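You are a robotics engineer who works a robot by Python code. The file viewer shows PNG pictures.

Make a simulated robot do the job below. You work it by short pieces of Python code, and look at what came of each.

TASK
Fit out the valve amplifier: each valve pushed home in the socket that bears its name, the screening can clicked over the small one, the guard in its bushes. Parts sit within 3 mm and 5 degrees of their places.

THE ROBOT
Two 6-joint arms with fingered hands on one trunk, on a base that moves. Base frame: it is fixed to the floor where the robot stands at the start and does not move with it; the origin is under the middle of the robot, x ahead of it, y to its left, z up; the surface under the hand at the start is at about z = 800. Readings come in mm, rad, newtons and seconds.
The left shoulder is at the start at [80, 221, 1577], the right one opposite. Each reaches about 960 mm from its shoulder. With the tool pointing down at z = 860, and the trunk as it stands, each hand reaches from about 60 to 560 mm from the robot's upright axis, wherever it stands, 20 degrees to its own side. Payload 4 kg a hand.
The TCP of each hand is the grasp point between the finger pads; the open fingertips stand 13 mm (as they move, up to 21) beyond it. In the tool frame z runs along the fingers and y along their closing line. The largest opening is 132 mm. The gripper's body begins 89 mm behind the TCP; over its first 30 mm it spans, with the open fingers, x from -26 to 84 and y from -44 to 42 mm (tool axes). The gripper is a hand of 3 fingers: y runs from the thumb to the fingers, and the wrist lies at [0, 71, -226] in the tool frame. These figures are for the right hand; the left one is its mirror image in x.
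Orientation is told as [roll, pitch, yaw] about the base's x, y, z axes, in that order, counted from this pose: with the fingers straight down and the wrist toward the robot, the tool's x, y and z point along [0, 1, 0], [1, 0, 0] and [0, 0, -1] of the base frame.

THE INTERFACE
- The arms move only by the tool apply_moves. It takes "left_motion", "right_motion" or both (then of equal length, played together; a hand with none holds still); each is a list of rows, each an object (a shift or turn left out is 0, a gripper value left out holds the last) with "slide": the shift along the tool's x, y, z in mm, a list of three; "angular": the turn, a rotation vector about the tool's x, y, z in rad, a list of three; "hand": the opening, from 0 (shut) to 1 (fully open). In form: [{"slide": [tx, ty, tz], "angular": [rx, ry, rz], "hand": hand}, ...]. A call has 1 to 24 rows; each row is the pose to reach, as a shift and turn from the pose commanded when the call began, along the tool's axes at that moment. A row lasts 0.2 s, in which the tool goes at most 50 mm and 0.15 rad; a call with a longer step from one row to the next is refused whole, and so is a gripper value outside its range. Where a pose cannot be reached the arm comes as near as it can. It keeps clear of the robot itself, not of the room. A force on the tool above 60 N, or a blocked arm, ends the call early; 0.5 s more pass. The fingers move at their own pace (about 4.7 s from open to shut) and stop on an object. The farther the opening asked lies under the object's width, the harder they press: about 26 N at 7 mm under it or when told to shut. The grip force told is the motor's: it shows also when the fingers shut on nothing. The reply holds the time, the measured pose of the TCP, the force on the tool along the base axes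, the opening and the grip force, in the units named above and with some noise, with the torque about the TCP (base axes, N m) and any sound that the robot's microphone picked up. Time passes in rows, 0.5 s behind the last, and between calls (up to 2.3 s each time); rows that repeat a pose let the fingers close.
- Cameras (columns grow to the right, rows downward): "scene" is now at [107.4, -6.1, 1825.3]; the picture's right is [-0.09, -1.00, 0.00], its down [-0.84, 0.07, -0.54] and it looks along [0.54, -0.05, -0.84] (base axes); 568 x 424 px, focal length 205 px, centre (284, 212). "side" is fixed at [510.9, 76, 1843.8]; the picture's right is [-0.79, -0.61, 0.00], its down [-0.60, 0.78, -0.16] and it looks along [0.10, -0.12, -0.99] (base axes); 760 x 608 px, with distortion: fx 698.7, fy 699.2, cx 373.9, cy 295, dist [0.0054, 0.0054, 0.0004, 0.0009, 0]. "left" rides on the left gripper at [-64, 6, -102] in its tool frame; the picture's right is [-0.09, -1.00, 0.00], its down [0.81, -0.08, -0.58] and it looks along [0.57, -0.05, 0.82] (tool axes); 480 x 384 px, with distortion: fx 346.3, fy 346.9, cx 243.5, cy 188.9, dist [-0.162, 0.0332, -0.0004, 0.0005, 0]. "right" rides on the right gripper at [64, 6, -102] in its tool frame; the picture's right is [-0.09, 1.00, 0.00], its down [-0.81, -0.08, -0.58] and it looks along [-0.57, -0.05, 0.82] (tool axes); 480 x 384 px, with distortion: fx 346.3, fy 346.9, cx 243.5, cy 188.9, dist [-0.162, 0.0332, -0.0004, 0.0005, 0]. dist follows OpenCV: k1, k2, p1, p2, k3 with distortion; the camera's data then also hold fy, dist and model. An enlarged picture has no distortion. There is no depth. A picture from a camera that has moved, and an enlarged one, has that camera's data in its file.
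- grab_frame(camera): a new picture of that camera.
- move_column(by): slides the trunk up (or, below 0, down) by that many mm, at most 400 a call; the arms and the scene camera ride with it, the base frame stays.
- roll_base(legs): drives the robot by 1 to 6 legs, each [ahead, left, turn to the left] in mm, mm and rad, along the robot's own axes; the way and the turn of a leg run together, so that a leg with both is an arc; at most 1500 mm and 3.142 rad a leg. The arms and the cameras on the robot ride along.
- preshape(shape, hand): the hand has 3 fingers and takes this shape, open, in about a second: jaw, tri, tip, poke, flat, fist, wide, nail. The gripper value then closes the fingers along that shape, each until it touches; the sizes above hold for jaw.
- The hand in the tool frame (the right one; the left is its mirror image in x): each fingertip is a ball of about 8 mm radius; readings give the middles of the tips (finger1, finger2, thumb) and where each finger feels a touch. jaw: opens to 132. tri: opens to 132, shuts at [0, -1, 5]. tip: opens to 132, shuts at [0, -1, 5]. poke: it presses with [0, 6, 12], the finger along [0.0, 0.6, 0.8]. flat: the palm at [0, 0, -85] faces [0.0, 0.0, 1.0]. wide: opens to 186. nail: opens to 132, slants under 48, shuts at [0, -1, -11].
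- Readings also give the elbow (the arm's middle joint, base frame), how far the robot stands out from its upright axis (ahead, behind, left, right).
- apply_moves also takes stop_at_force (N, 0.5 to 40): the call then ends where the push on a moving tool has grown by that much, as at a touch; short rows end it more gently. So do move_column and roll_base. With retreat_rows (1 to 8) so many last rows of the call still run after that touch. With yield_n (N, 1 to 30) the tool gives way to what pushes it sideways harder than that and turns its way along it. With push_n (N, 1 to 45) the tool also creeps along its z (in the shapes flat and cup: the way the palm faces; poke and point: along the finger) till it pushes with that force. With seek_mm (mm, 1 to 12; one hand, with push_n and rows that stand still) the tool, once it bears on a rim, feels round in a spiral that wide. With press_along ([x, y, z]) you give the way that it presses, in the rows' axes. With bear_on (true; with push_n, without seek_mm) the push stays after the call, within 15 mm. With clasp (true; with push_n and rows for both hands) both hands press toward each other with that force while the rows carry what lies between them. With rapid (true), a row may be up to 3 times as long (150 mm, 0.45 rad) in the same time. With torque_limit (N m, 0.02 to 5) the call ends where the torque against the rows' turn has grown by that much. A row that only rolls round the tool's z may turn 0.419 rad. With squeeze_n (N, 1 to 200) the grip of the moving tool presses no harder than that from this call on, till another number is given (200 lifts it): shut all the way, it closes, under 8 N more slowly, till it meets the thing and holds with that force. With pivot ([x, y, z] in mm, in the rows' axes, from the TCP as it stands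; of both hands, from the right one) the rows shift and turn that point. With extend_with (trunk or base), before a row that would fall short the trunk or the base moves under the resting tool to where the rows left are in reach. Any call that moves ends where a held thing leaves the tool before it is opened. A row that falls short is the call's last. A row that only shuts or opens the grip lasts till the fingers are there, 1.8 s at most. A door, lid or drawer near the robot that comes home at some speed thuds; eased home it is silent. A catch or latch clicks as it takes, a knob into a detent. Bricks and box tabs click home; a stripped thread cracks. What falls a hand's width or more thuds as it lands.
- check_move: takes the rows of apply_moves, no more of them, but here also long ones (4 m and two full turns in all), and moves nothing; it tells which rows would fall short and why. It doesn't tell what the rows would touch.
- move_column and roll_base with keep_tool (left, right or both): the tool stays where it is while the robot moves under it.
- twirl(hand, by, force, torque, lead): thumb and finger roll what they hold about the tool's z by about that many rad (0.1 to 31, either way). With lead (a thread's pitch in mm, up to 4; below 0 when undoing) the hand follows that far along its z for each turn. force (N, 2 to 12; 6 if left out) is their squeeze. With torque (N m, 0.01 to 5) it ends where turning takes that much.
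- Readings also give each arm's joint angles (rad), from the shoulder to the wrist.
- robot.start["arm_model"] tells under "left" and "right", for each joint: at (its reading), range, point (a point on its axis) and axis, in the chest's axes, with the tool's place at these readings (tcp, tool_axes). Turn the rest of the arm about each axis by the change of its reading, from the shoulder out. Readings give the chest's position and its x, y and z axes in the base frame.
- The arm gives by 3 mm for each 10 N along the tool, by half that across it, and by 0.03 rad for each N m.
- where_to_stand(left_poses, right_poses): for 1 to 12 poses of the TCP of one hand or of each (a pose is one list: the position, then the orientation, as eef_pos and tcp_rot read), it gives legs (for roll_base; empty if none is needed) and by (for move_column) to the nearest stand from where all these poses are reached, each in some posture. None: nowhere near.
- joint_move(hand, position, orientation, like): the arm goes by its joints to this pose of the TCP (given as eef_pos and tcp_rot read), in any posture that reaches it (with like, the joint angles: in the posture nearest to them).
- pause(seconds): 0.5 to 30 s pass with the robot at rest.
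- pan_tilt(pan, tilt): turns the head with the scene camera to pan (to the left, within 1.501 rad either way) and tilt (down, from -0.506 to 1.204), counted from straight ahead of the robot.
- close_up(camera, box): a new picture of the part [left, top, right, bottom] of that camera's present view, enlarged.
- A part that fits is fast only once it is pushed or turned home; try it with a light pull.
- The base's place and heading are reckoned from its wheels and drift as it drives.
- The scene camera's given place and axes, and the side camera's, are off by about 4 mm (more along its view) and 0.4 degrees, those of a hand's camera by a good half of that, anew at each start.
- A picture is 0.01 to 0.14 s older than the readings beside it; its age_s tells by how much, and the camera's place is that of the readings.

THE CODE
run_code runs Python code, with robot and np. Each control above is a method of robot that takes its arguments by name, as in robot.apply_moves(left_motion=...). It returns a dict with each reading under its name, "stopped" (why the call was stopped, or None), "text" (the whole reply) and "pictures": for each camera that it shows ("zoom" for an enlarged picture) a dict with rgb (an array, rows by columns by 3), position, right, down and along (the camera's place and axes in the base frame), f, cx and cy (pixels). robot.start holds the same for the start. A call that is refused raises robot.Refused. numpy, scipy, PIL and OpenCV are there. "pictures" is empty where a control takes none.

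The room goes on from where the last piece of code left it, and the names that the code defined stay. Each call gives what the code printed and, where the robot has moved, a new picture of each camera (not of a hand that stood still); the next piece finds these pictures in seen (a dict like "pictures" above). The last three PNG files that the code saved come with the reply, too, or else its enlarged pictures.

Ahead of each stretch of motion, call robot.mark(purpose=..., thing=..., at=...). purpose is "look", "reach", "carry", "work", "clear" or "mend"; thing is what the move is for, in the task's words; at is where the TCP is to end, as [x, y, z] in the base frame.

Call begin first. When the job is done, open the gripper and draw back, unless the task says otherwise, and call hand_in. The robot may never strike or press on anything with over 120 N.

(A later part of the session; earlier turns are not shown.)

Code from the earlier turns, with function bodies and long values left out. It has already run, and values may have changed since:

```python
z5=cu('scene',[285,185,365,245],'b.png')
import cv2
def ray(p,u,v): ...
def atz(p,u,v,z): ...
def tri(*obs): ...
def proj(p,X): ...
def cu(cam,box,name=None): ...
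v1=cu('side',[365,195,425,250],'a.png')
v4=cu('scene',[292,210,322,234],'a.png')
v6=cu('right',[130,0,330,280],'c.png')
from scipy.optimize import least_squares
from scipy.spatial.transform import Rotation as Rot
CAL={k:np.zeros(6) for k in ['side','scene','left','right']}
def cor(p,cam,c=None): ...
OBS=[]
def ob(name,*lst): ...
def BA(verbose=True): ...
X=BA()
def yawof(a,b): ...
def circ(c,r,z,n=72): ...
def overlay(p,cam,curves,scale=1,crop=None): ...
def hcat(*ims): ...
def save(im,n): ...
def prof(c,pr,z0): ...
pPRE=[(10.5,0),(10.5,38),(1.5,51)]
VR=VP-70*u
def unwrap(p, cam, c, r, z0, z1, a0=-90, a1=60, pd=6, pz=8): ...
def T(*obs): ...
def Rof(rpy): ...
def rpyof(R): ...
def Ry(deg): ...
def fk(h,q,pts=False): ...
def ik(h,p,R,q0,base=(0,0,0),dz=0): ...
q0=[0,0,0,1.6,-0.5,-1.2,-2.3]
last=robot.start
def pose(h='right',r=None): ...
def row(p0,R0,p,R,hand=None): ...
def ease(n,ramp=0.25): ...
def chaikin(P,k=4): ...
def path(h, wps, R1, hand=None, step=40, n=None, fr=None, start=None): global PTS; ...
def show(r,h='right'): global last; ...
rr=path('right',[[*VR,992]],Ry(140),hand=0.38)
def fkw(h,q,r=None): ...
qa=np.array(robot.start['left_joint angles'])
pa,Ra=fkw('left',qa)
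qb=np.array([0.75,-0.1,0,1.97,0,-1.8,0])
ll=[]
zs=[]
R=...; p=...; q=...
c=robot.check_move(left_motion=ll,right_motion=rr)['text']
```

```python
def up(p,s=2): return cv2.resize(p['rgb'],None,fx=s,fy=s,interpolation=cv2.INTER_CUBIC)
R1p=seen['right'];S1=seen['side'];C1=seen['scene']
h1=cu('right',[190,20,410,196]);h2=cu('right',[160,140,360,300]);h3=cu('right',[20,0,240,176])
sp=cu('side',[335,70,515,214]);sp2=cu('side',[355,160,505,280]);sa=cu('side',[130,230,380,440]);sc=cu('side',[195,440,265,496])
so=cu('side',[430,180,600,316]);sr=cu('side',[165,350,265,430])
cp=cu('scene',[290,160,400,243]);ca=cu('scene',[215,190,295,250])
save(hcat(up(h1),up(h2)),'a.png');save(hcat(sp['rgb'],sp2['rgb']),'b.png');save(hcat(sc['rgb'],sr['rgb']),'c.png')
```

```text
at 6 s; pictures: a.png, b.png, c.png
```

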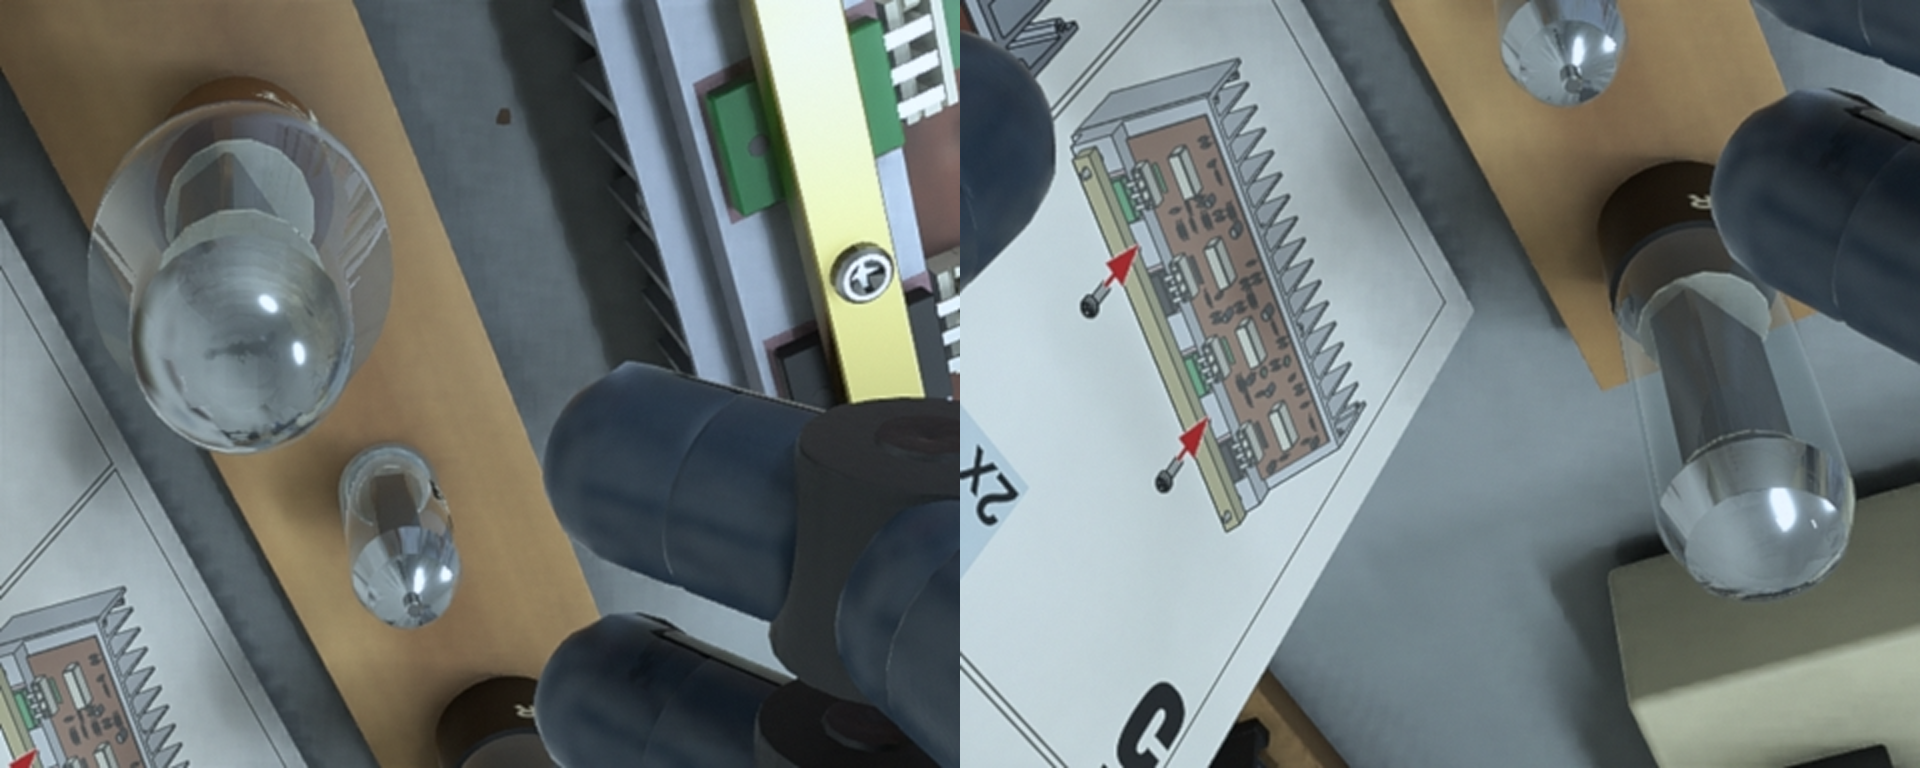

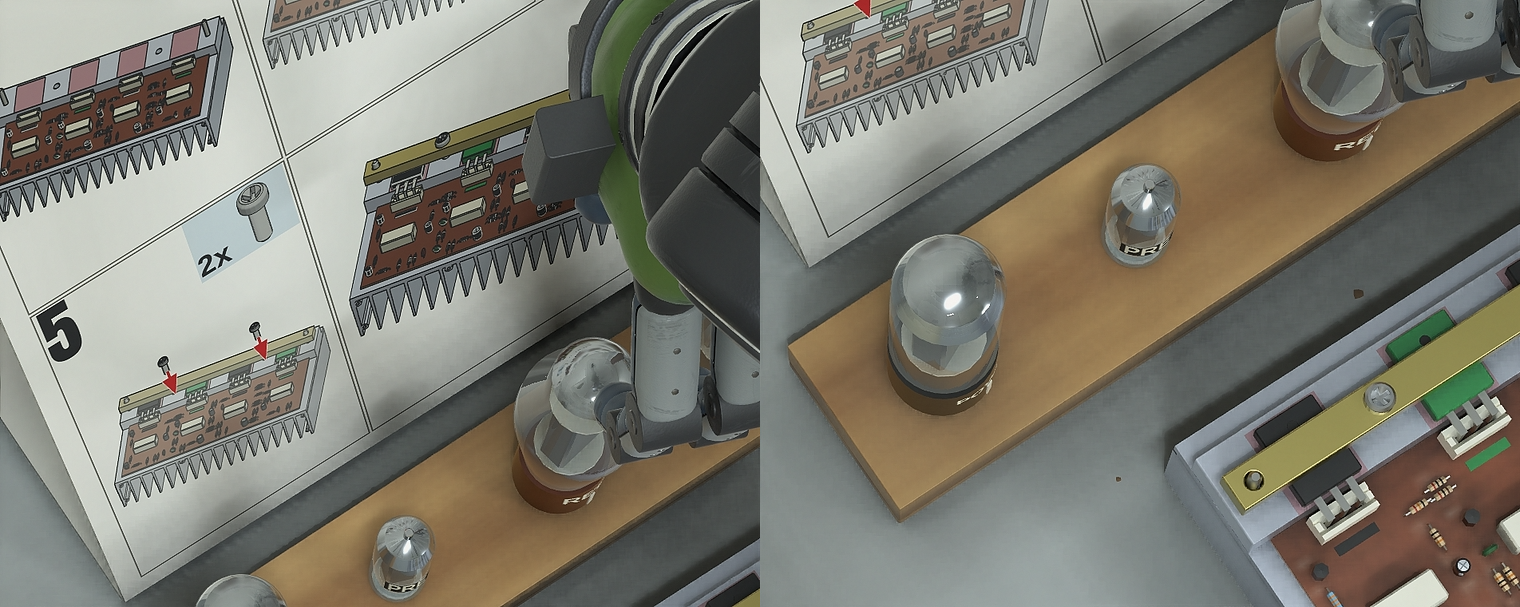

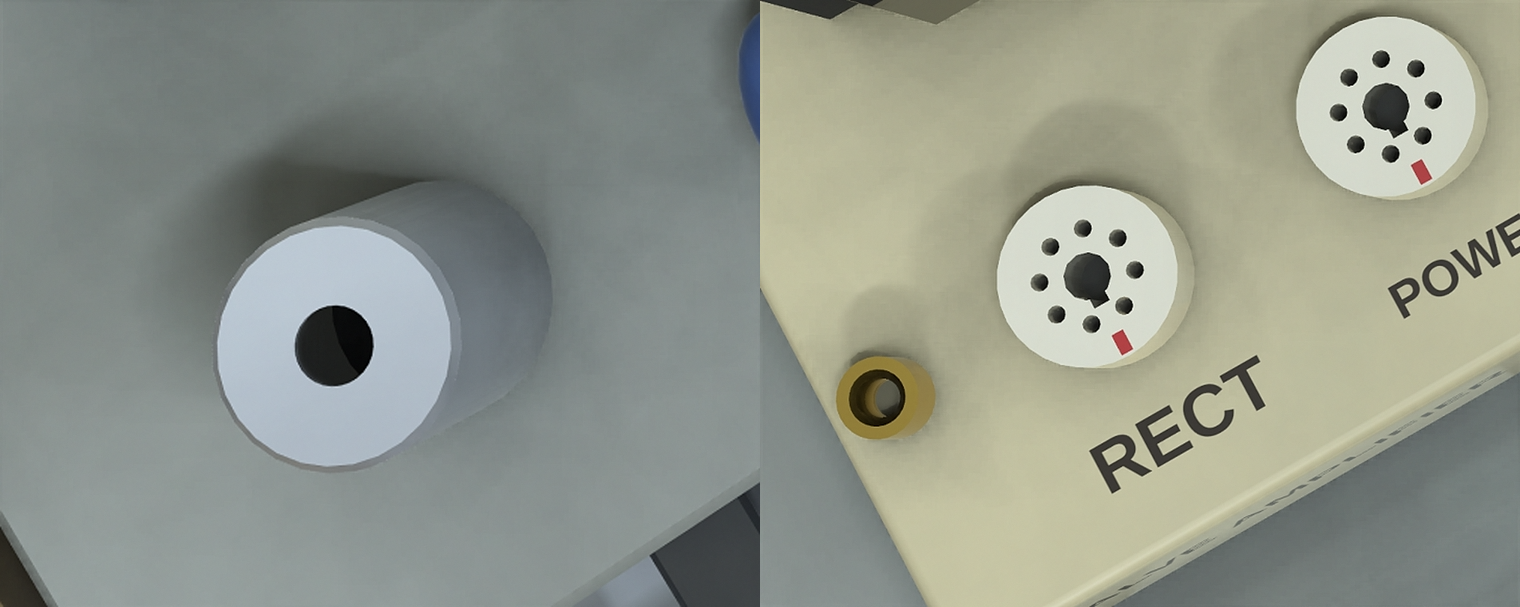

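```python
def H(x): return (x+0.5)/2-0.5
def o2(p,u_,v_,s=1.0): return ('right',p,H(u_),H(v_),s)
ob('screw1',o2(h1,866,277))
ob('PREtip',o2(h1,414,607,1.5),o2(h2,1572-960,82,1.5))
ob('crumb',o2(h1,503,116),('side',sp2,1358.5-760,294),('right',v6,165,95))
ob('rackBL',o2(h2,1604-960,391))
ob('pcorner',o2(h2,1445-960,301),('side',sp2,829-760,237),('side',v1,86,130.5,1.5))
ob('arrowL',o2(h2,1208-960,418),('side',sp,175.5,393.5),('scene',z5,177,171,1.5))
ob('arrowR',o2(h2,1138-960,246),('side',sp,265.5,359),('right',v6,433,80.5),('scene',v4,423,48,2))
ob('pT',o2(h1,113,468),('side',sp,370.5,431.5))
ob('cantop',('side',sc,334,345.5))
DRIFT=np.zeros(3);SHOT={};TMOVE=set()
def key(p): return tuple(np.round(p['position'],2))+tuple(np.round(p['along'],4))
PRE_KEYS={key(o[2]) for o in OBS}|{key(cp)}
PIV=np.array([650.,-50,0])
def cor(p,cam,c=None,dr=None,sh=None):
    c=CAL[cam] if c is None else c
    k=key(p)
    if sh is None: sh=SHOT.get(k)
    if sh is not None: c=c+sh
    R=np.stack([p['right'],p['down'],p['along']],1)
    U,_,Vt=np.linalg.svd(R);R=U@Vt
    q=dict(p);o=np.array(p['position'])+R@c[:3]
    R2=R@cv2.Rodrigues(np.array(c[3:]))[0]
    if cam!='side' and k not in PRE_KEYS:
        dr=DRIFT if dr is None else dr
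        Rz=cv2.Rodrigues(np.array([0,0,dr[2]]))[0];o=PIV+Rz@(o-PIV)+[dr[0],dr[1],0];R2=Rz@R2
    q['position']=o;q['right'],q['down'],q['along']=R2.T
    return q
def BA(verbose=True):
    global DRIFT
    names=sorted({o[0] for o in OBS});cams=list(CAL)
    shots=sorted({key(o[2]) for o in OBS if o[1]!='side'})
    X0=[X[n] if n in X else tri(*[(cor(o[2],o[1]),o[3],o[4]) for o in OBS if o[0]==n])[0] for n in names]
    sig={'side':[3,3,5,.005,.005,.005],'scene':[3,3,5,.005,.005,.005],'left':[1.6,1.6,2.5,.003,.003,.003],'right':[1.6,1.6,2.5,.003,.003,.003]}
    n0=24;n1=27;n2=n1+6*len(shots);ks=[key(o[2]) for o in OBS]
    def f(x):
        C={c:x[6*i:6*i+6] for i,c in enumerate(cams)};dr=x[n0:n1];S=dict(zip(shots,x[n1:n2].reshape(-1,6)));Xs=dict(zip(names,x[n2:].reshape(-1,3)))
        r=[];cache={}
        for (n,c,p,u_,v_,s),k in zip(OBS,ks):
            if k not in cache: cache[k]=cor(p,c,C[c],dr,S.get(k,np.zeros(6)))
            q=dict(p);q.update({a:cache[k][a] for a in('position','right','down','along')})
            r.append((proj(q,Xs[n])[0]-[u_,v_])/s)
        r+=[C[c]/sig[c] for c in cams]+[dr/[8,8,.02]]+[s/[.3,.3,.3,.001,.001,.001] for s in S.values()]
        for grp in (['P1','P2','RECT'],['bushL','bushR'],['gBL','gFL','gBR','gFR'],['rackBL','rackFL','rackFR'],['screw1','screw2']):
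            z=np.array([Xs[g][2] for g in grp]);r.append((z-z.mean())/0.15)
        return np.concatenate(r)
    x0=np.concatenate([np.concatenate([CAL[c] for c in cams]),DRIFT]+[SHOT.get(k,np.zeros(6)) for k in shots]+[np.ravel(X0)])
    s=least_squares(f,x0,x_scale='jac',max_nfev=12)
    cov=np.linalg.inv(s.jac.T@s.jac);sd=np.sqrt(np.diag(cov))
    for i,c in enumerate(cams): CAL[c]=s.x[6*i:6*i+6]
    DRIFT=s.x[n0:n1];SHOT.update(zip(shots,s.x[n1:n2].reshape(-1,6)))
    Xn=dict(zip(names,s.x[n2:].reshape(-1,3)))
    print('cost',round(s.cost,1),len(s.fun)-len(s.x),'drift',DRIFT.round(4),sd[n0:n1].round(4))
    for o,e in zip(OBS,s.fun[:2*len(OBS)].reshape(-1,2)):
        if np.abs(e).max()>2: print('  outlier',o[0],o[1],o[3:],e.round(1))
    if verbose:
        for c in cams: print(c,CAL[c].round(4))
        for k in shots: print(k[:3],SHOT[k].round(4))
        for n,e in zip(names,sd[n2:].reshape(-1,3)): print(n,Xn[n].round(1),e.round(1))
    return Xn
np.set_printoptions(legacy='1.25')
X=BA()
```

```text
cost 12.4 69 drift [-0.  0. -0.] [8.   8.   0.02]
side [-0.1104  1.9542 -2.4255  0.0015  0.      0.001 ]
scene [-0.4036  1.0079  4.6264 -0.0013 -0.0005  0.0028]
left [-0.4735  0.7933 -0.6222 -0.0003  0.0002 -0.0017]
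right [-1.7272  1.2105  2.8855  0.0006 -0.0019 -0.0011]
(107.4, -6.1, 1825.3) [-0.004   0.0101  0.0167 -0.0001 -0.      0.0001]
(556.3, -321.4, 1096.5) [-0.0268 -0.079   0.1476  0.0002  0.0001 -0.0001]
(630.0, -172.2, 1087.3) [-0.0339  0.1216 -0.1061 -0.0002 -0.0003  0.    ]
(641.6, 182.8, 1088.3) [-0.0166  0.0279 -0.009  -0.      0.     -0.0002]
P1 [685.9 138.  868.5] [0.9 1.3 2.3]
P2 [642.   32.8 868.5] [0.7 1.  2.3]
PRE [663.9  85.4 863.6] [0.8 1.1 2.5]
PREtip [ 625.2 -210.3  875.7] [0.3 0.4 2.1]
RECT [709.9 195.2 868.5] [1.  1.5 2.3]
arrowL [ 719.2 -202.4  872. ] [0.6 0.5 2.2]
arrowR [ 703.6 -233.7  864.1] [0.5 0.4 2.2]
bushL [726.6 235.6 866.8] [1.1 1.6 2.3]
bushR [625.   -7.7 866.8] [0.6 0.9 2.3]
cantop [617.3 269.6 867.8] [1.1 1.7 2.4]
crumb [ 562.6 -243.4  800.8] [0.5 0.4 2.5]
gBL [974.2 151.  938.9] [1.7 1.5 2.4]
gBR [ 888.  -114.8  938.9] [1.2 0.8 2.4]
gFL [915.3 169.9 938.9] [1.5 1.5 2.4]
gFR [829.  -95.7 938.9] [1.  0.8 2.4]
pT [ 666.5 -251.   813.1] [0.5 0.5 2.6]
pcorner [ 699.6 -156.8  813. ] [0.5 0.5 2.4]
rackBL [ 686.6 -120.1  823.8] [0.6 0.7 2.4]
rackFL [ 630.1 -101.   823.8] [0.8 0.9 2.4]
rackFR [ 540.9 -365.5  823.8] [0.6 0.8 2.4]
screw1 [ 536.4 -201.5  868.5] [0.5 0.4 2.1]
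screw2 [ 507.5 -284.6  868.5] [0.6 0.5 2.1]
sdhole [590.3 210.5 834.2] [1.  1.6 2.6]
at 6 s; pictures: none, as the robot has not moved
```

```python
print(ik('right',[602,-277,994],Ry(140),q0,(230,60,0),0))
robot.mark(purpose='reach',thing='RECT valve',at=[602,-277,994])
r=robot.roll_base(legs=[[230,60,0]],keep_tool='right');show(r);print(r['text'])
```

```text
(array([ 0.28866293, -0.35837323,  0.        ,  2.0617617 , -0.29666708, -1.06662559, -2.67388976]), 4.736837809153235e-13)
t 10.9 stopped None | pos [597.3, -278.2, 993.8] rot [  0.06   0.11 139.97] F [-0.8, 0.4, -0.1] M [0.03, -0.01, 0.0] gap 50.5 grip 0.1
time: 10.9
left_eef_pos: [632.8, 583.1, 1053.3]
left_tcp_rot: [0.003, -0.769, 0.746]
left_contact_force: [0.6, -0.6, -0.6]
left_moment: [-0.02, -0.01, 0.01]
left_finger_gap: 132.0
left_grip_force: 0.1
left_shape: jaw
left_fingertips: [[-12.3, 73.9, 5.4], [11.4, 74.6, 5.1], [-0.2, -74.7, 4.2]]
left_joint angles: [0.752, -0.101, 0.0, 1.977, -0.002, -1.806, -0.003]
left_elbow: [308.8, 279.9, 1202.5]
right_eef_pos: [597.3, -278.2, 993.8]
right_tcp_rot: [0.001, 0.002, 2.443]
right_contact_force: [-0.8, 0.4, -0.1]
right_moment: [0.03, -0.01, 0.0]
right_finger_gap: 50.5
right_grip_force: 0.1
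right_shape: jaw
right_fingertips: [[11.9, 33.2, 5.4], [-12.2, 33.6, 4.7], [0.2, -34.0, 3.5]]
right_joint angles: [0.29, -0.363, 0.0, 2.066, -0.297, -1.065, -2.676]
right_elbow: [211.8, -133.5, 1212.0]
trunk travel left (down, up): [-829.0, 11.0]
robot x, y, heading: [227.0, 60.3, 0.0]
stands out: [468.0, 290.0, 585.0, 407.0]
chest position: [227.9, 60.5, 1576.9]
chest axes: [[1.0, -0.0015, -0.0013], [0.0015, 1.0, 0.0], [0.0013, 0.0, 1.0]]
head pan, tilt: [-0.087, 0.997]
at 11 s; pictures: scene, right, left, side
```

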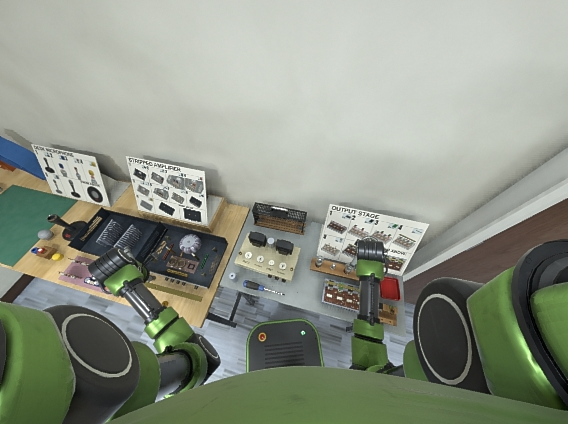

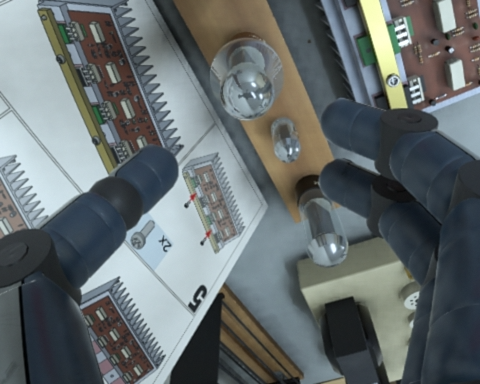

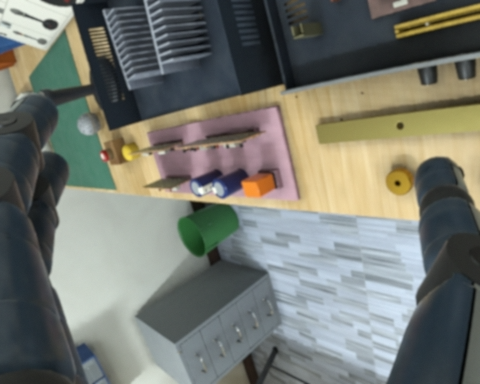

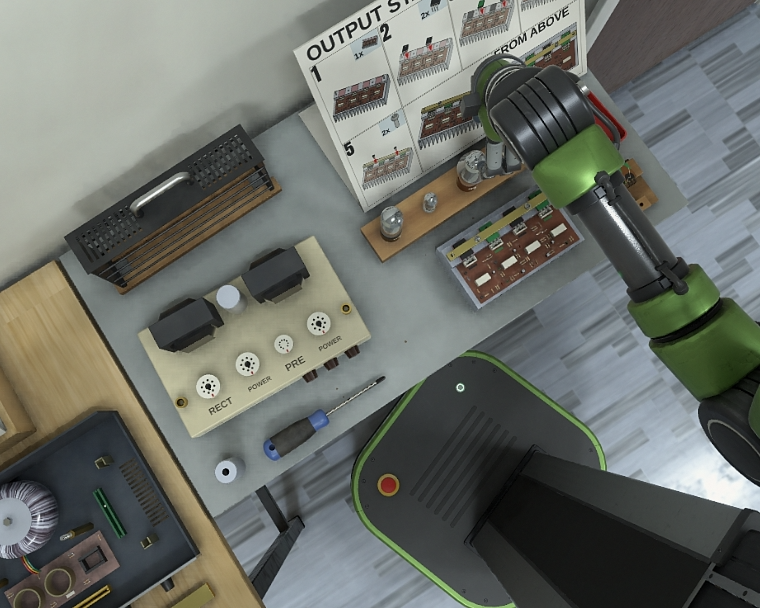

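```python
h1b=cu('right',[190,20,410,196]);h2b=cu('right',[160,140,360,300])
def track(pa,pb,u_,v_,guess=None):
    a=cv2.cvtColor(pa['rgb'],cv2.COLOR_RGB2GRAY);b=cv2.cvtColor(pb['rgb'],cv2.COLOR_RGB2GRAY)
    o,st,e=cv2.calcOpticalFlowPyrLK(a,b,np.array([[[u_,v_]]],np.float32),None,winSize=(17,17),maxLevel=2);return o[0,0]
for o in list(OBS):
    for pa_,pb_ in((h1,h1b),(h2,h2b)):
        if o[1]=='right' and key(o[2])==key(pa_) and o[2]['f']==pa_['f']:
            n=track(pa_,pb_,o[3],o[4]);print(o[0],(n-o[3:5]).round(1));ob(o[0],('right',pb_,float(n[0]),float(n[1]),o[5]))
c2=cu('scene',[236,238,296,283]);c3=cu('scene',[305,232,361,274]);c4=cu('scene',[245,195,315,247])
def marks(p,cam,s=2):
    im=up(p,s).copy();q=cor(p,cam)
    for n,P in X.items():
        uv=(proj(q,P)[0]+.5)*s-.5
        if 0<uv[0]<im.shape[1] and 0<uv[1]<im.shape[0]: cv2.drawMarker(im,tuple(int(round(a)) for a in uv),(0,255,0),0,7,1);print(n,uv.round(1),end='; ')
    print();return im
save(marks(c2,'scene'),'a.png');save(marks(c3,'scene'),'b.png');save(marks(c4,'scene'),'c.png')
```

```text
screw1 [-0.6  3.1]
PREtip [0.1 1.8]
PREtip [0.4 2.2]
crumb [ 32.3 119.6]
rackBL [  5.9 216.9]
pcorner [-3.5  8. ]
arrowL [0.9 1.4]
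arrowR [1.  1.9]
pT [ 8.  14.8]
P1 [461.6 383.5]; P2 [885.6 514.3]; PRE [672.7 454.9]; RECT [237.7 314.1]; bushL [ 83.2 269.2]; bushR [1053.2  568.2]; sdhole [195.  825.1]; 
PREtip [597.6 639.2]; arrowL [478.  275.7]; arrowR [610.2 336.4]; pT [669.  546.6]; pcorner [276.3 454.9]; rackBL [147.4 501. ]; rackFL [108.1 729.3]; 
gBL [162.8 109.9]; gBR [1010.   268.1]; gFL [105.6 265.2]; gFR [977.5 434.1];
at 11 s; pictures: a.png, b.png, c.png
```

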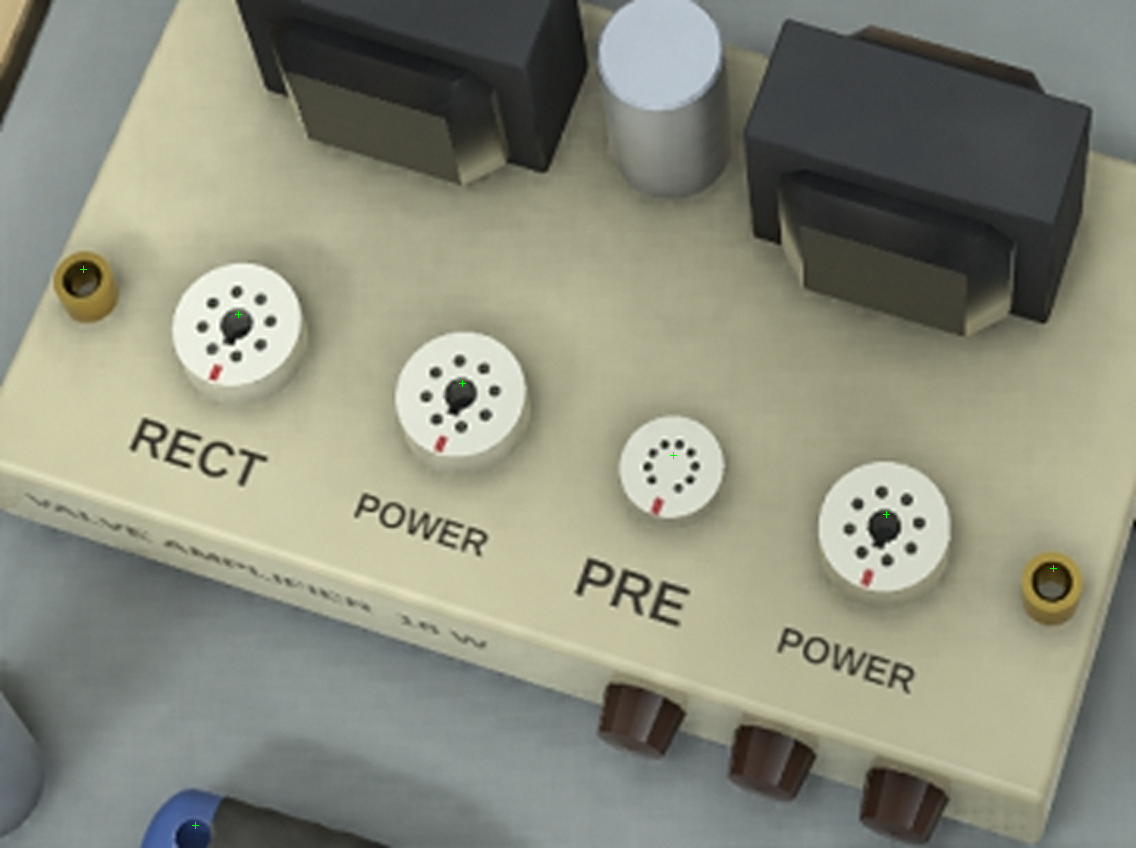

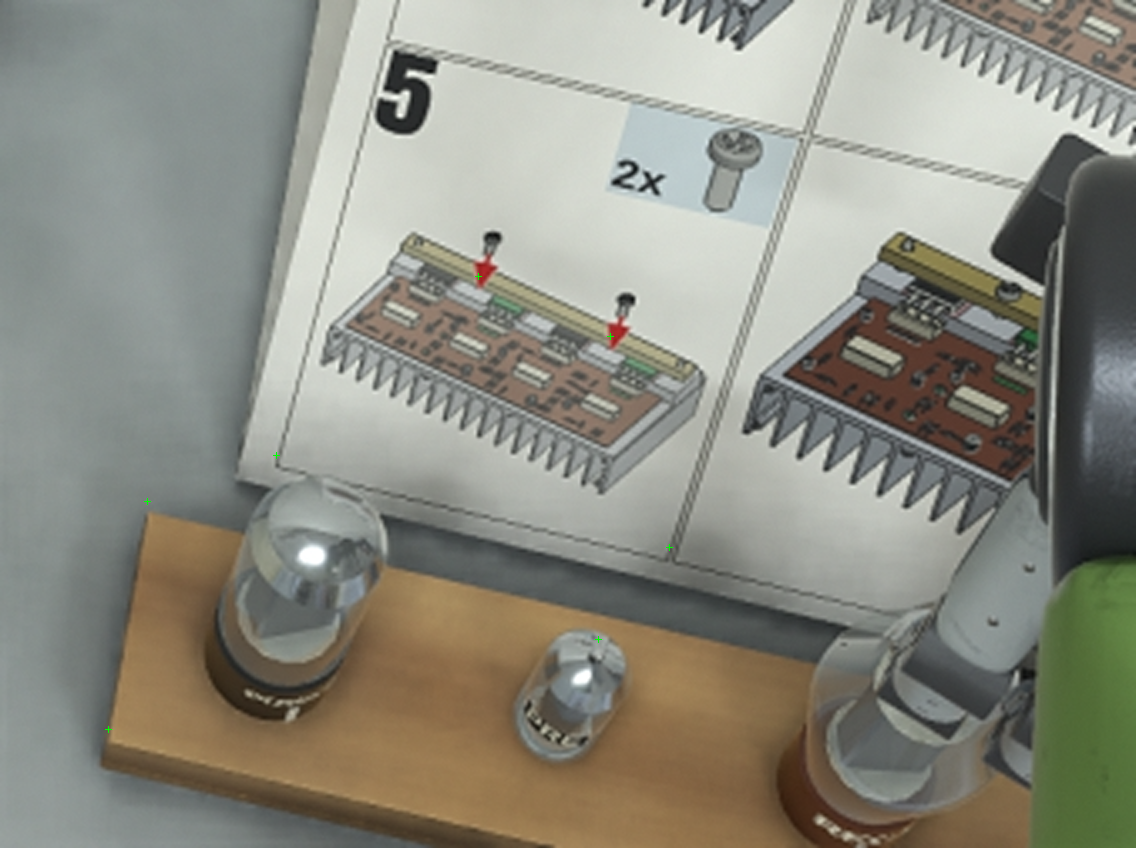

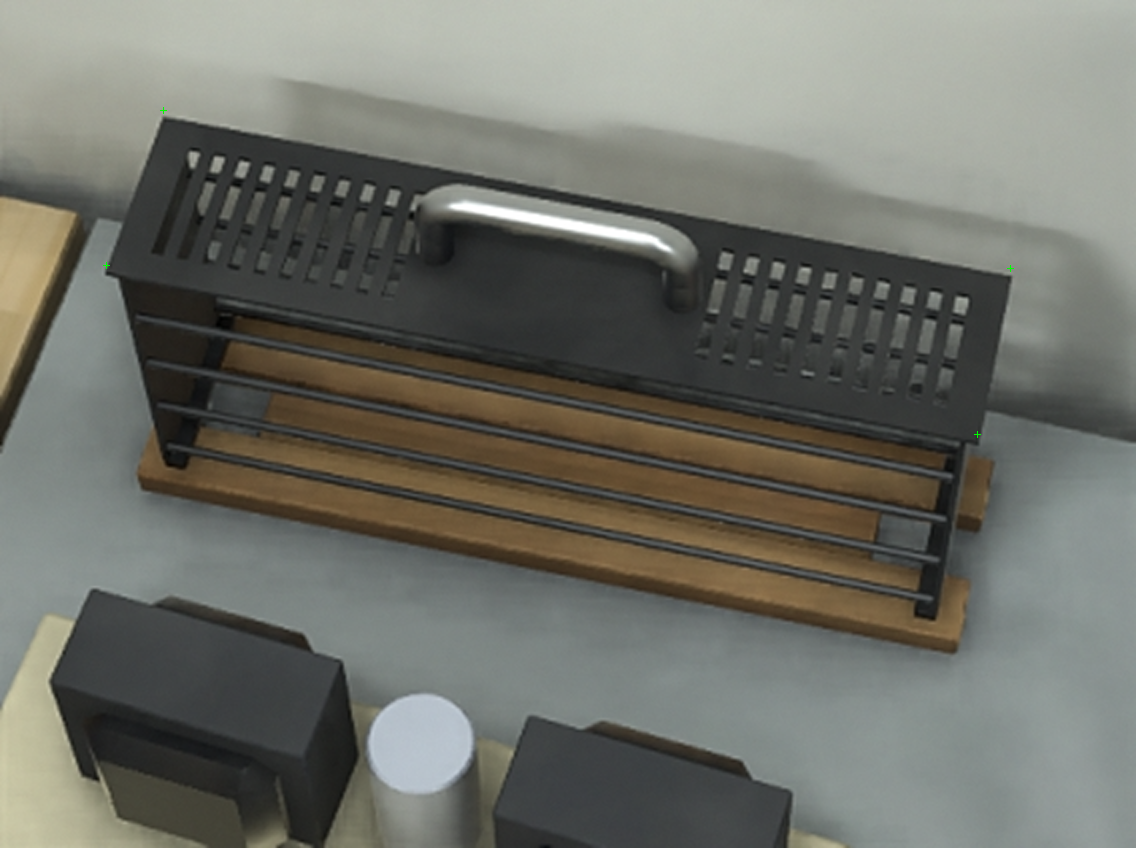

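```python
OBS[:]=[o for o in OBS if not(key(o[2])==key(h1b) and o[0] in('crumb','rackBL','pcorner','pT'))]
def s2_(p,u_,v_,s=0.8): return ('scene',p,H(u_),H(v_),s)
for n,p,a,b in [('P1',c2,460.5,393.5),('P2',c2,884,526),('PRE',c2,671.5,466.5),('RECT',c2,236.5,324),('bushL',c2,82,278),('bushR',c2,1052,581),
 ('arrowL',c3,480,288),('arrowR',c3,612,349),('pT',c3,672,559),('pcorner',c3,277,466),('rackBL',c3,148,512),
 ('gBL',c4,162,117),('gBR',c4,1011,276),('gFL',c4,105,271),('gFR',c4,978,443)]: ob(n,s2_(p,a,b))
X=BA()
u=(X['rackFL']-X['rackFR'])[:2];u/=np.linalg.norm(u)
VP=X['PREtip'][:2].copy();VA=VP+70*u;VR=VP-70*u;VB=VP-140*u;zr=X['rackBL'][2]
pPOW=[(16.5,0),(16.5,22),(15.5,80),(8,91)]
pREC=[(16.5,0),(16.5,22),(22.5,62),(15,80),(14.5,94),(8,104)]
cv=prof(VA,pPOW,zr)+prof(VP,pPRE,zr)+prof(VR,pREC,zr)
def W(p): # reading frame -> world
    Rz=cv2.Rodrigues(np.array([0,0,DRIFT[2]]))[0];return PIV+(np.array(p,float)-PIV)@Rz.T+[DRIFT[0],DRIFT[1],0]
def Rd(p): # world -> reading frame
    Rz=cv2.Rodrigues(np.array([0,0,DRIFT[2]]))[0];return PIV+(np.array(p,float)-[DRIFT[0],DRIFT[1],0]-PIV)@Rz
def balls(p,cam='right',r=None):
    r=r or last;p0,R0=pose('right',r);o=cor(p,cam)['position'];out=[]
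    for t in r['right_fingertips']:
        c=W(p0+R0@np.array(t));d=(c-o)/np.linalg.norm(c-o);e1=np.cross(d,[1,0,0]);e1/=np.linalg.norm(e1);e2=np.cross(d,e1)
        a=np.linspace(0,2*np.pi,50)[:,None];out.append(c+8*(np.cos(a)*e1+np.sin(a)*e2))
    return out
h4=cu('right',[100,0,400,240])
save(overlay(h4,'right',cv+balls(h4),3),'a.png')
```

```text
cost 14.6 109 drift [ 2.1169 -0.7404  0.0014] [0.6048 0.5937 0.0016]
side [-0.1017  2.6541 -1.7572  0.0025  0.0001  0.0011]
scene [ 0.0991  0.766   5.8316 -0.0011 -0.0009  0.0027]
left [-0.4715  0.5538 -0.998  -0.      0.0001 -0.0017]
right [-1.7174  1.3905  2.6711  0.0004 -0.0018 -0.001 ]
(107.4, -6.1, 1825.3) [ 0.0072  0.0336 -0.0208 -0.0002  0.0001  0.0001]
(329.2, 53.6, 1825.2) [-0.0062 -0.0259  0.0418  0.0002 -0.0001  0.    ]
(553.5, -321.8, 1095.9) [ 0.027  -0.0366 -0.0037  0.0001  0.0001 -0.0001]
(556.3, -321.4, 1096.5) [-0.0503 -0.0404  0.1596  0.0001 -0.     -0.0001]
(630.0, -172.2, 1087.3) [-0.0371  0.1259 -0.1174 -0.0002 -0.0003  0.    ]
(641.6, 182.8, 1088.3) [-0.0166  0.0195 -0.0144 -0.      0.     -0.0002]
P1 [685.9 137.6 868.9] [0.9 1.2 2.1]
P2 [642.   32.6 868.9] [0.7 0.9 2.1]
PRE [663.9  85.  863.8] [0.8 1.  2.4]
PREtip [ 625.2 -210.3  876.1] [0.3 0.4 2. ]
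RECT [709.8 194.7 868.9] [1.  1.4 2.1]
arrowL [ 719.1 -202.5  872.7] [0.6 0.4 2.1]
arrowR [ 703.6 -233.6  864.8] [0.5 0.4 2.1]
bushL [726.5 235.1 867.2] [1.1 1.5 2.2]
bushR [625.1  -7.9 867.2] [0.6 0.8 2.2]
cantop [617.4 269.  868.2] [1.  1.6 2.3]
crumb [ 562.8 -243.4  801.5] [0.4 0.4 2.4]
gBL [973.9 150.6 939.3] [1.6 1.4 2.2]
gBR [ 887.8 -114.9  939.3] [1.1 0.8 2.2]
gFL [915.1 169.5 939.3] [1.4 1.4 2.2]
gFR [828.8 -95.8 939.3] [0.9 0.7 2.2]
pT [ 666.5 -251.1  814.1] [0.5 0.4 2.4]
pcorner [ 699.6 -156.9  813.8] [0.5 0.5 2.3]
rackBL [ 686.7 -120.2  824.5] [0.6 0.6 2.2]
rackFL [ 630.2 -101.2  824.5] [0.8 0.9 2.3]
rackFR [ 541.  -365.4  824.5] [0.6 0.8 2.3]
screw1 [ 536.6 -201.5  869.2] [0.4 0.4 2. ]
screw2 [ 507.6 -284.5  869.2] [0.5 0.5 2. ]
sdhole [590.4 210.  834.6] [1.  1.4 2.5]
at 11 s; pictures: a.png
```

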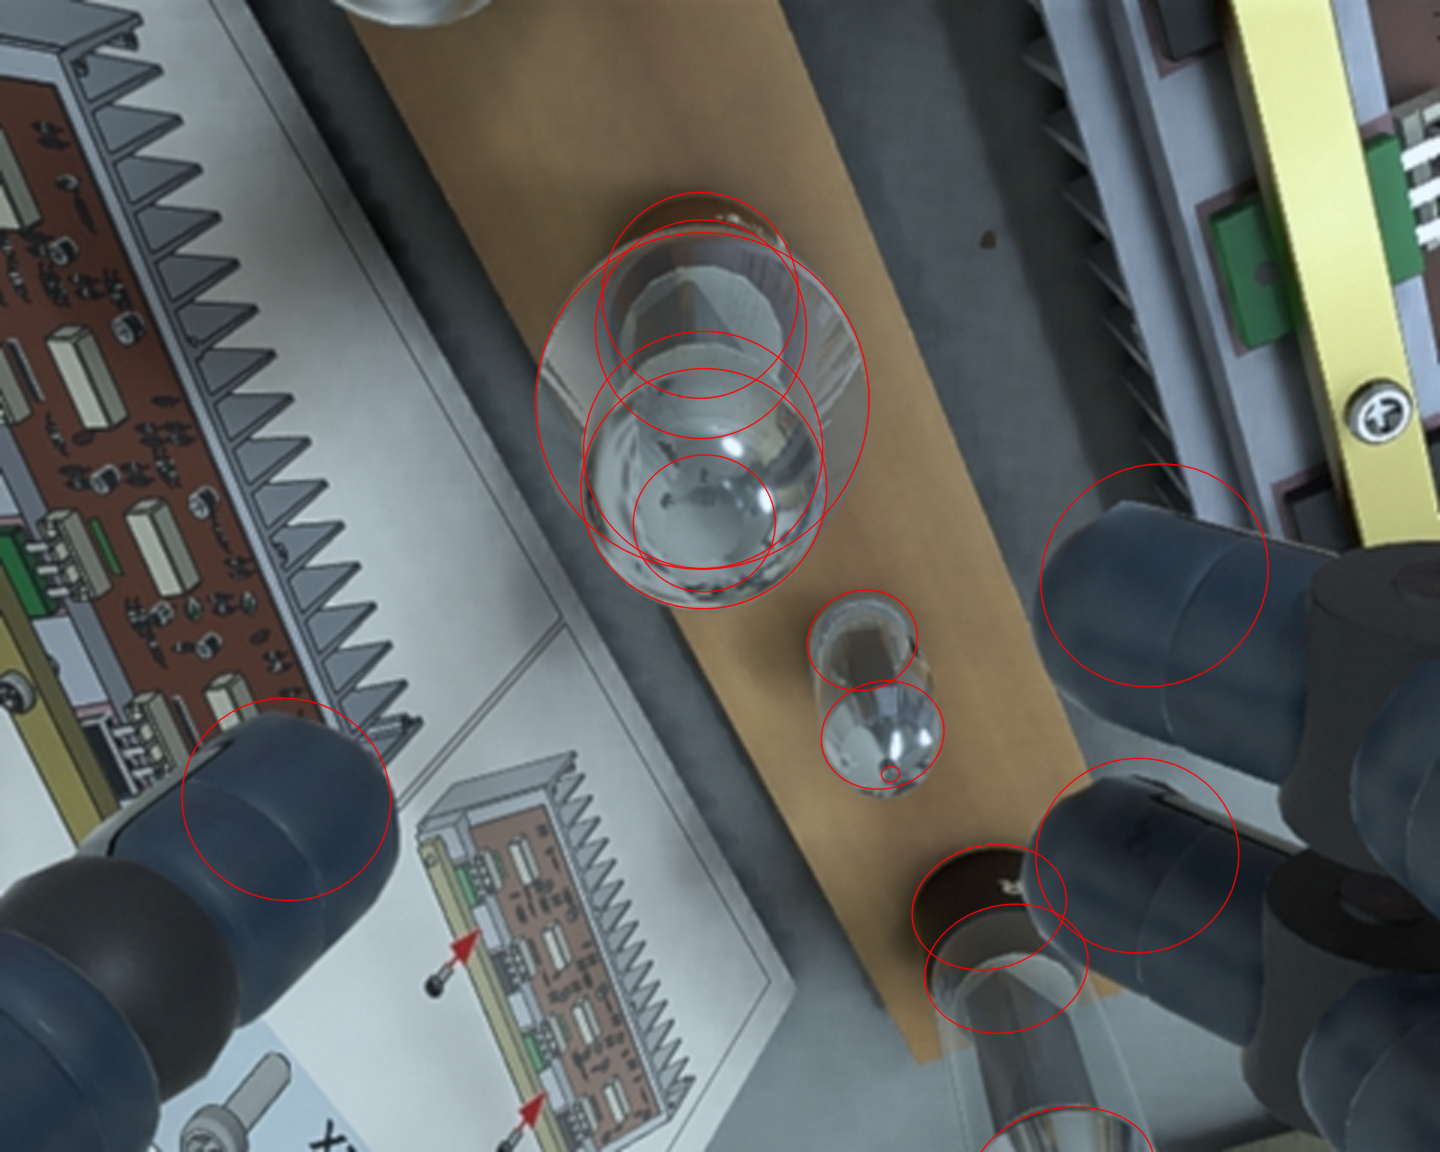

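```python
def tcp_for(c,z,yaw,off=(0,1.3)):
    R=Ry(yaw);return Rd([c[0],c[1],z])-R@np.array([off[0],off[1],0])
def fl(p): return [float(round(a,1)) for a in p]
tg=tcp_for(VR,915,125)
robot.mark(purpose='reach',thing='RECT valve',at=fl(tg))
rows=path('right',[tg+[0,0,35],tg],Ry(125),step=18,fr=[1,1])
r=robot.apply_moves(right_motion=rows);show(r);print(tg,len(rows))
h4=cu('right',[100,0,400,240]);save(overlay(h4,'right',cv,2.5),'a.png')
```

```text
t 12.7 stopped None | pos [601.2, -274.2, 916.2] rot [ -0.06   0.17 125.19] F [-0.2, -1.0, -0.2] M [0.01, 0.02, 0.03] gap 50.5 grip 0.1
   right joints allow a turn about the tool's z of [1.571, -0.524]
[ 601.14614442 -276.89965349  915.        ] 6
at 13 s; pictures: scene, right, side, a.png
```

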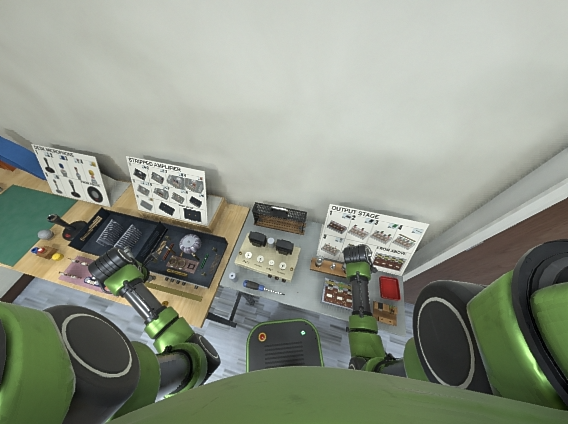

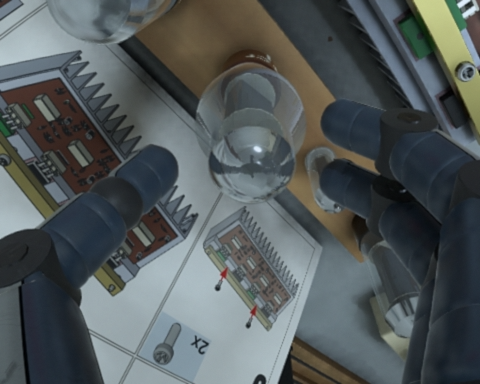

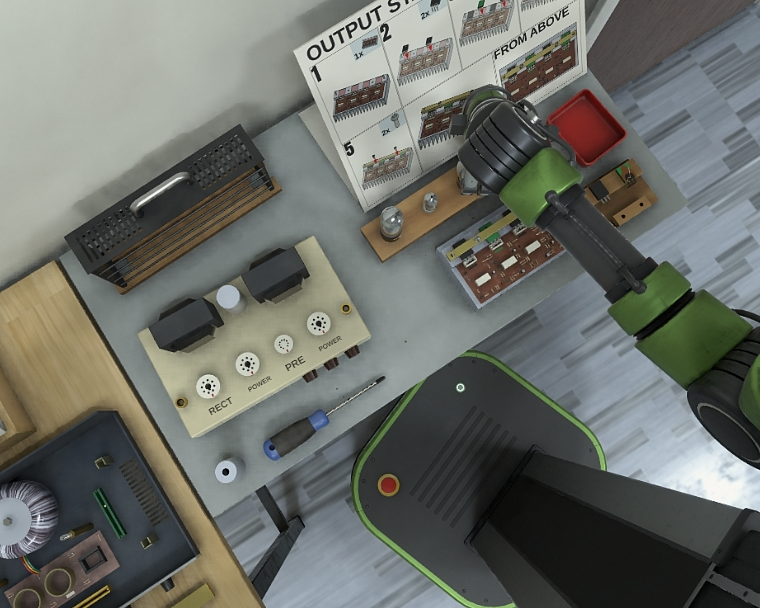

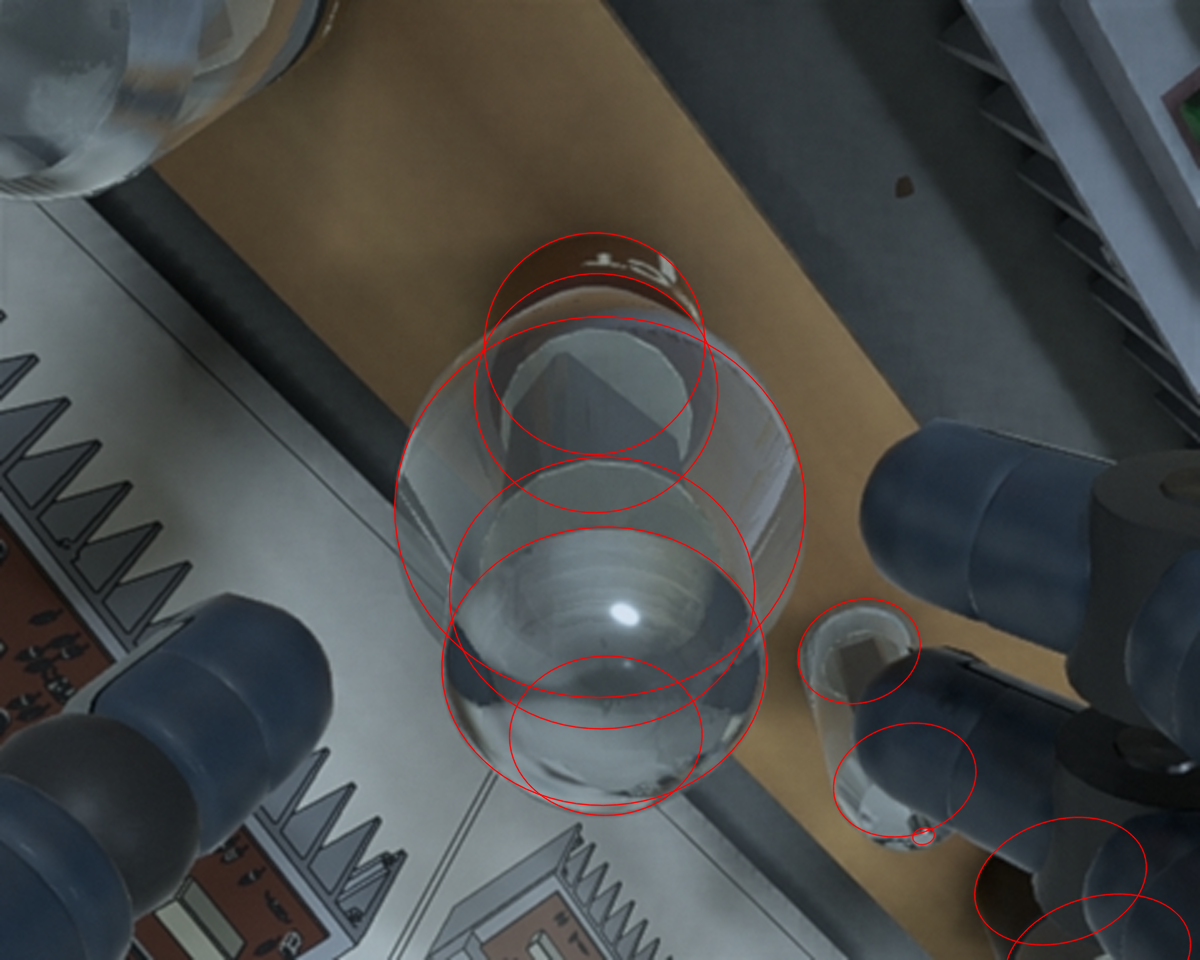

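```python
def tool_rows(tg,R1,n,hand=None,hold=0):
    p0,R0=pose();rv=Rot.from_matrix(R0.T@R1).as_rotvec()
    return [row(p0,R0,p0+(tg-p0)*s,R0@Rot.from_rotvec(rv*s).as_matrix(),hand) for s in list(np.arange(1,n+1)/n)+[1]*hold]
hb0=cu('right',[205,30,295,102]);pre=last
rows=tool_rows(tg,Ry(125),1,hand=0.0,hold=1)
r=robot.apply_moves(right_motion=rows,squeeze_n=16);show(r);print(tg,r['right_fingertips'])
h4=cu('right',[100,0,400,240]);hb1=cu('right',[205,30,295,102])
save(overlay(h4,'right',cv,2.5),'a.png');save(hcat(overlay(hb0,'right',cv[7:9],2),overlay(hb1,'right',cv[7:9],2)),'b.png')
save(np.vstack([unwrap(hb0,'right',VR,16.7,822,846,-40,110),unwrap(hb1,'right',VR,16.7,822,846,-40,110)]),'c.png')
```

```text
t 13.7 stopped None | pos [600.9, -278.8, 914.6] rot [  0.57  -0.11 124.68] F [0.2, 0.6, 0.5] M [0.0, -0.02, -0.01] gap 30.1 grip 0.2
   right joints allow a turn about the tool's z of [1.571, -0.349]
[ 601.14614442 -276.89965349  915.        ] [[12.0, 21.5, 5.1], [-12.1, 22.5, 5.1], [0.2, -24.5, 3.6]]
at 14 s; pictures: scene, right, side, a.png, b.png, c.png
```

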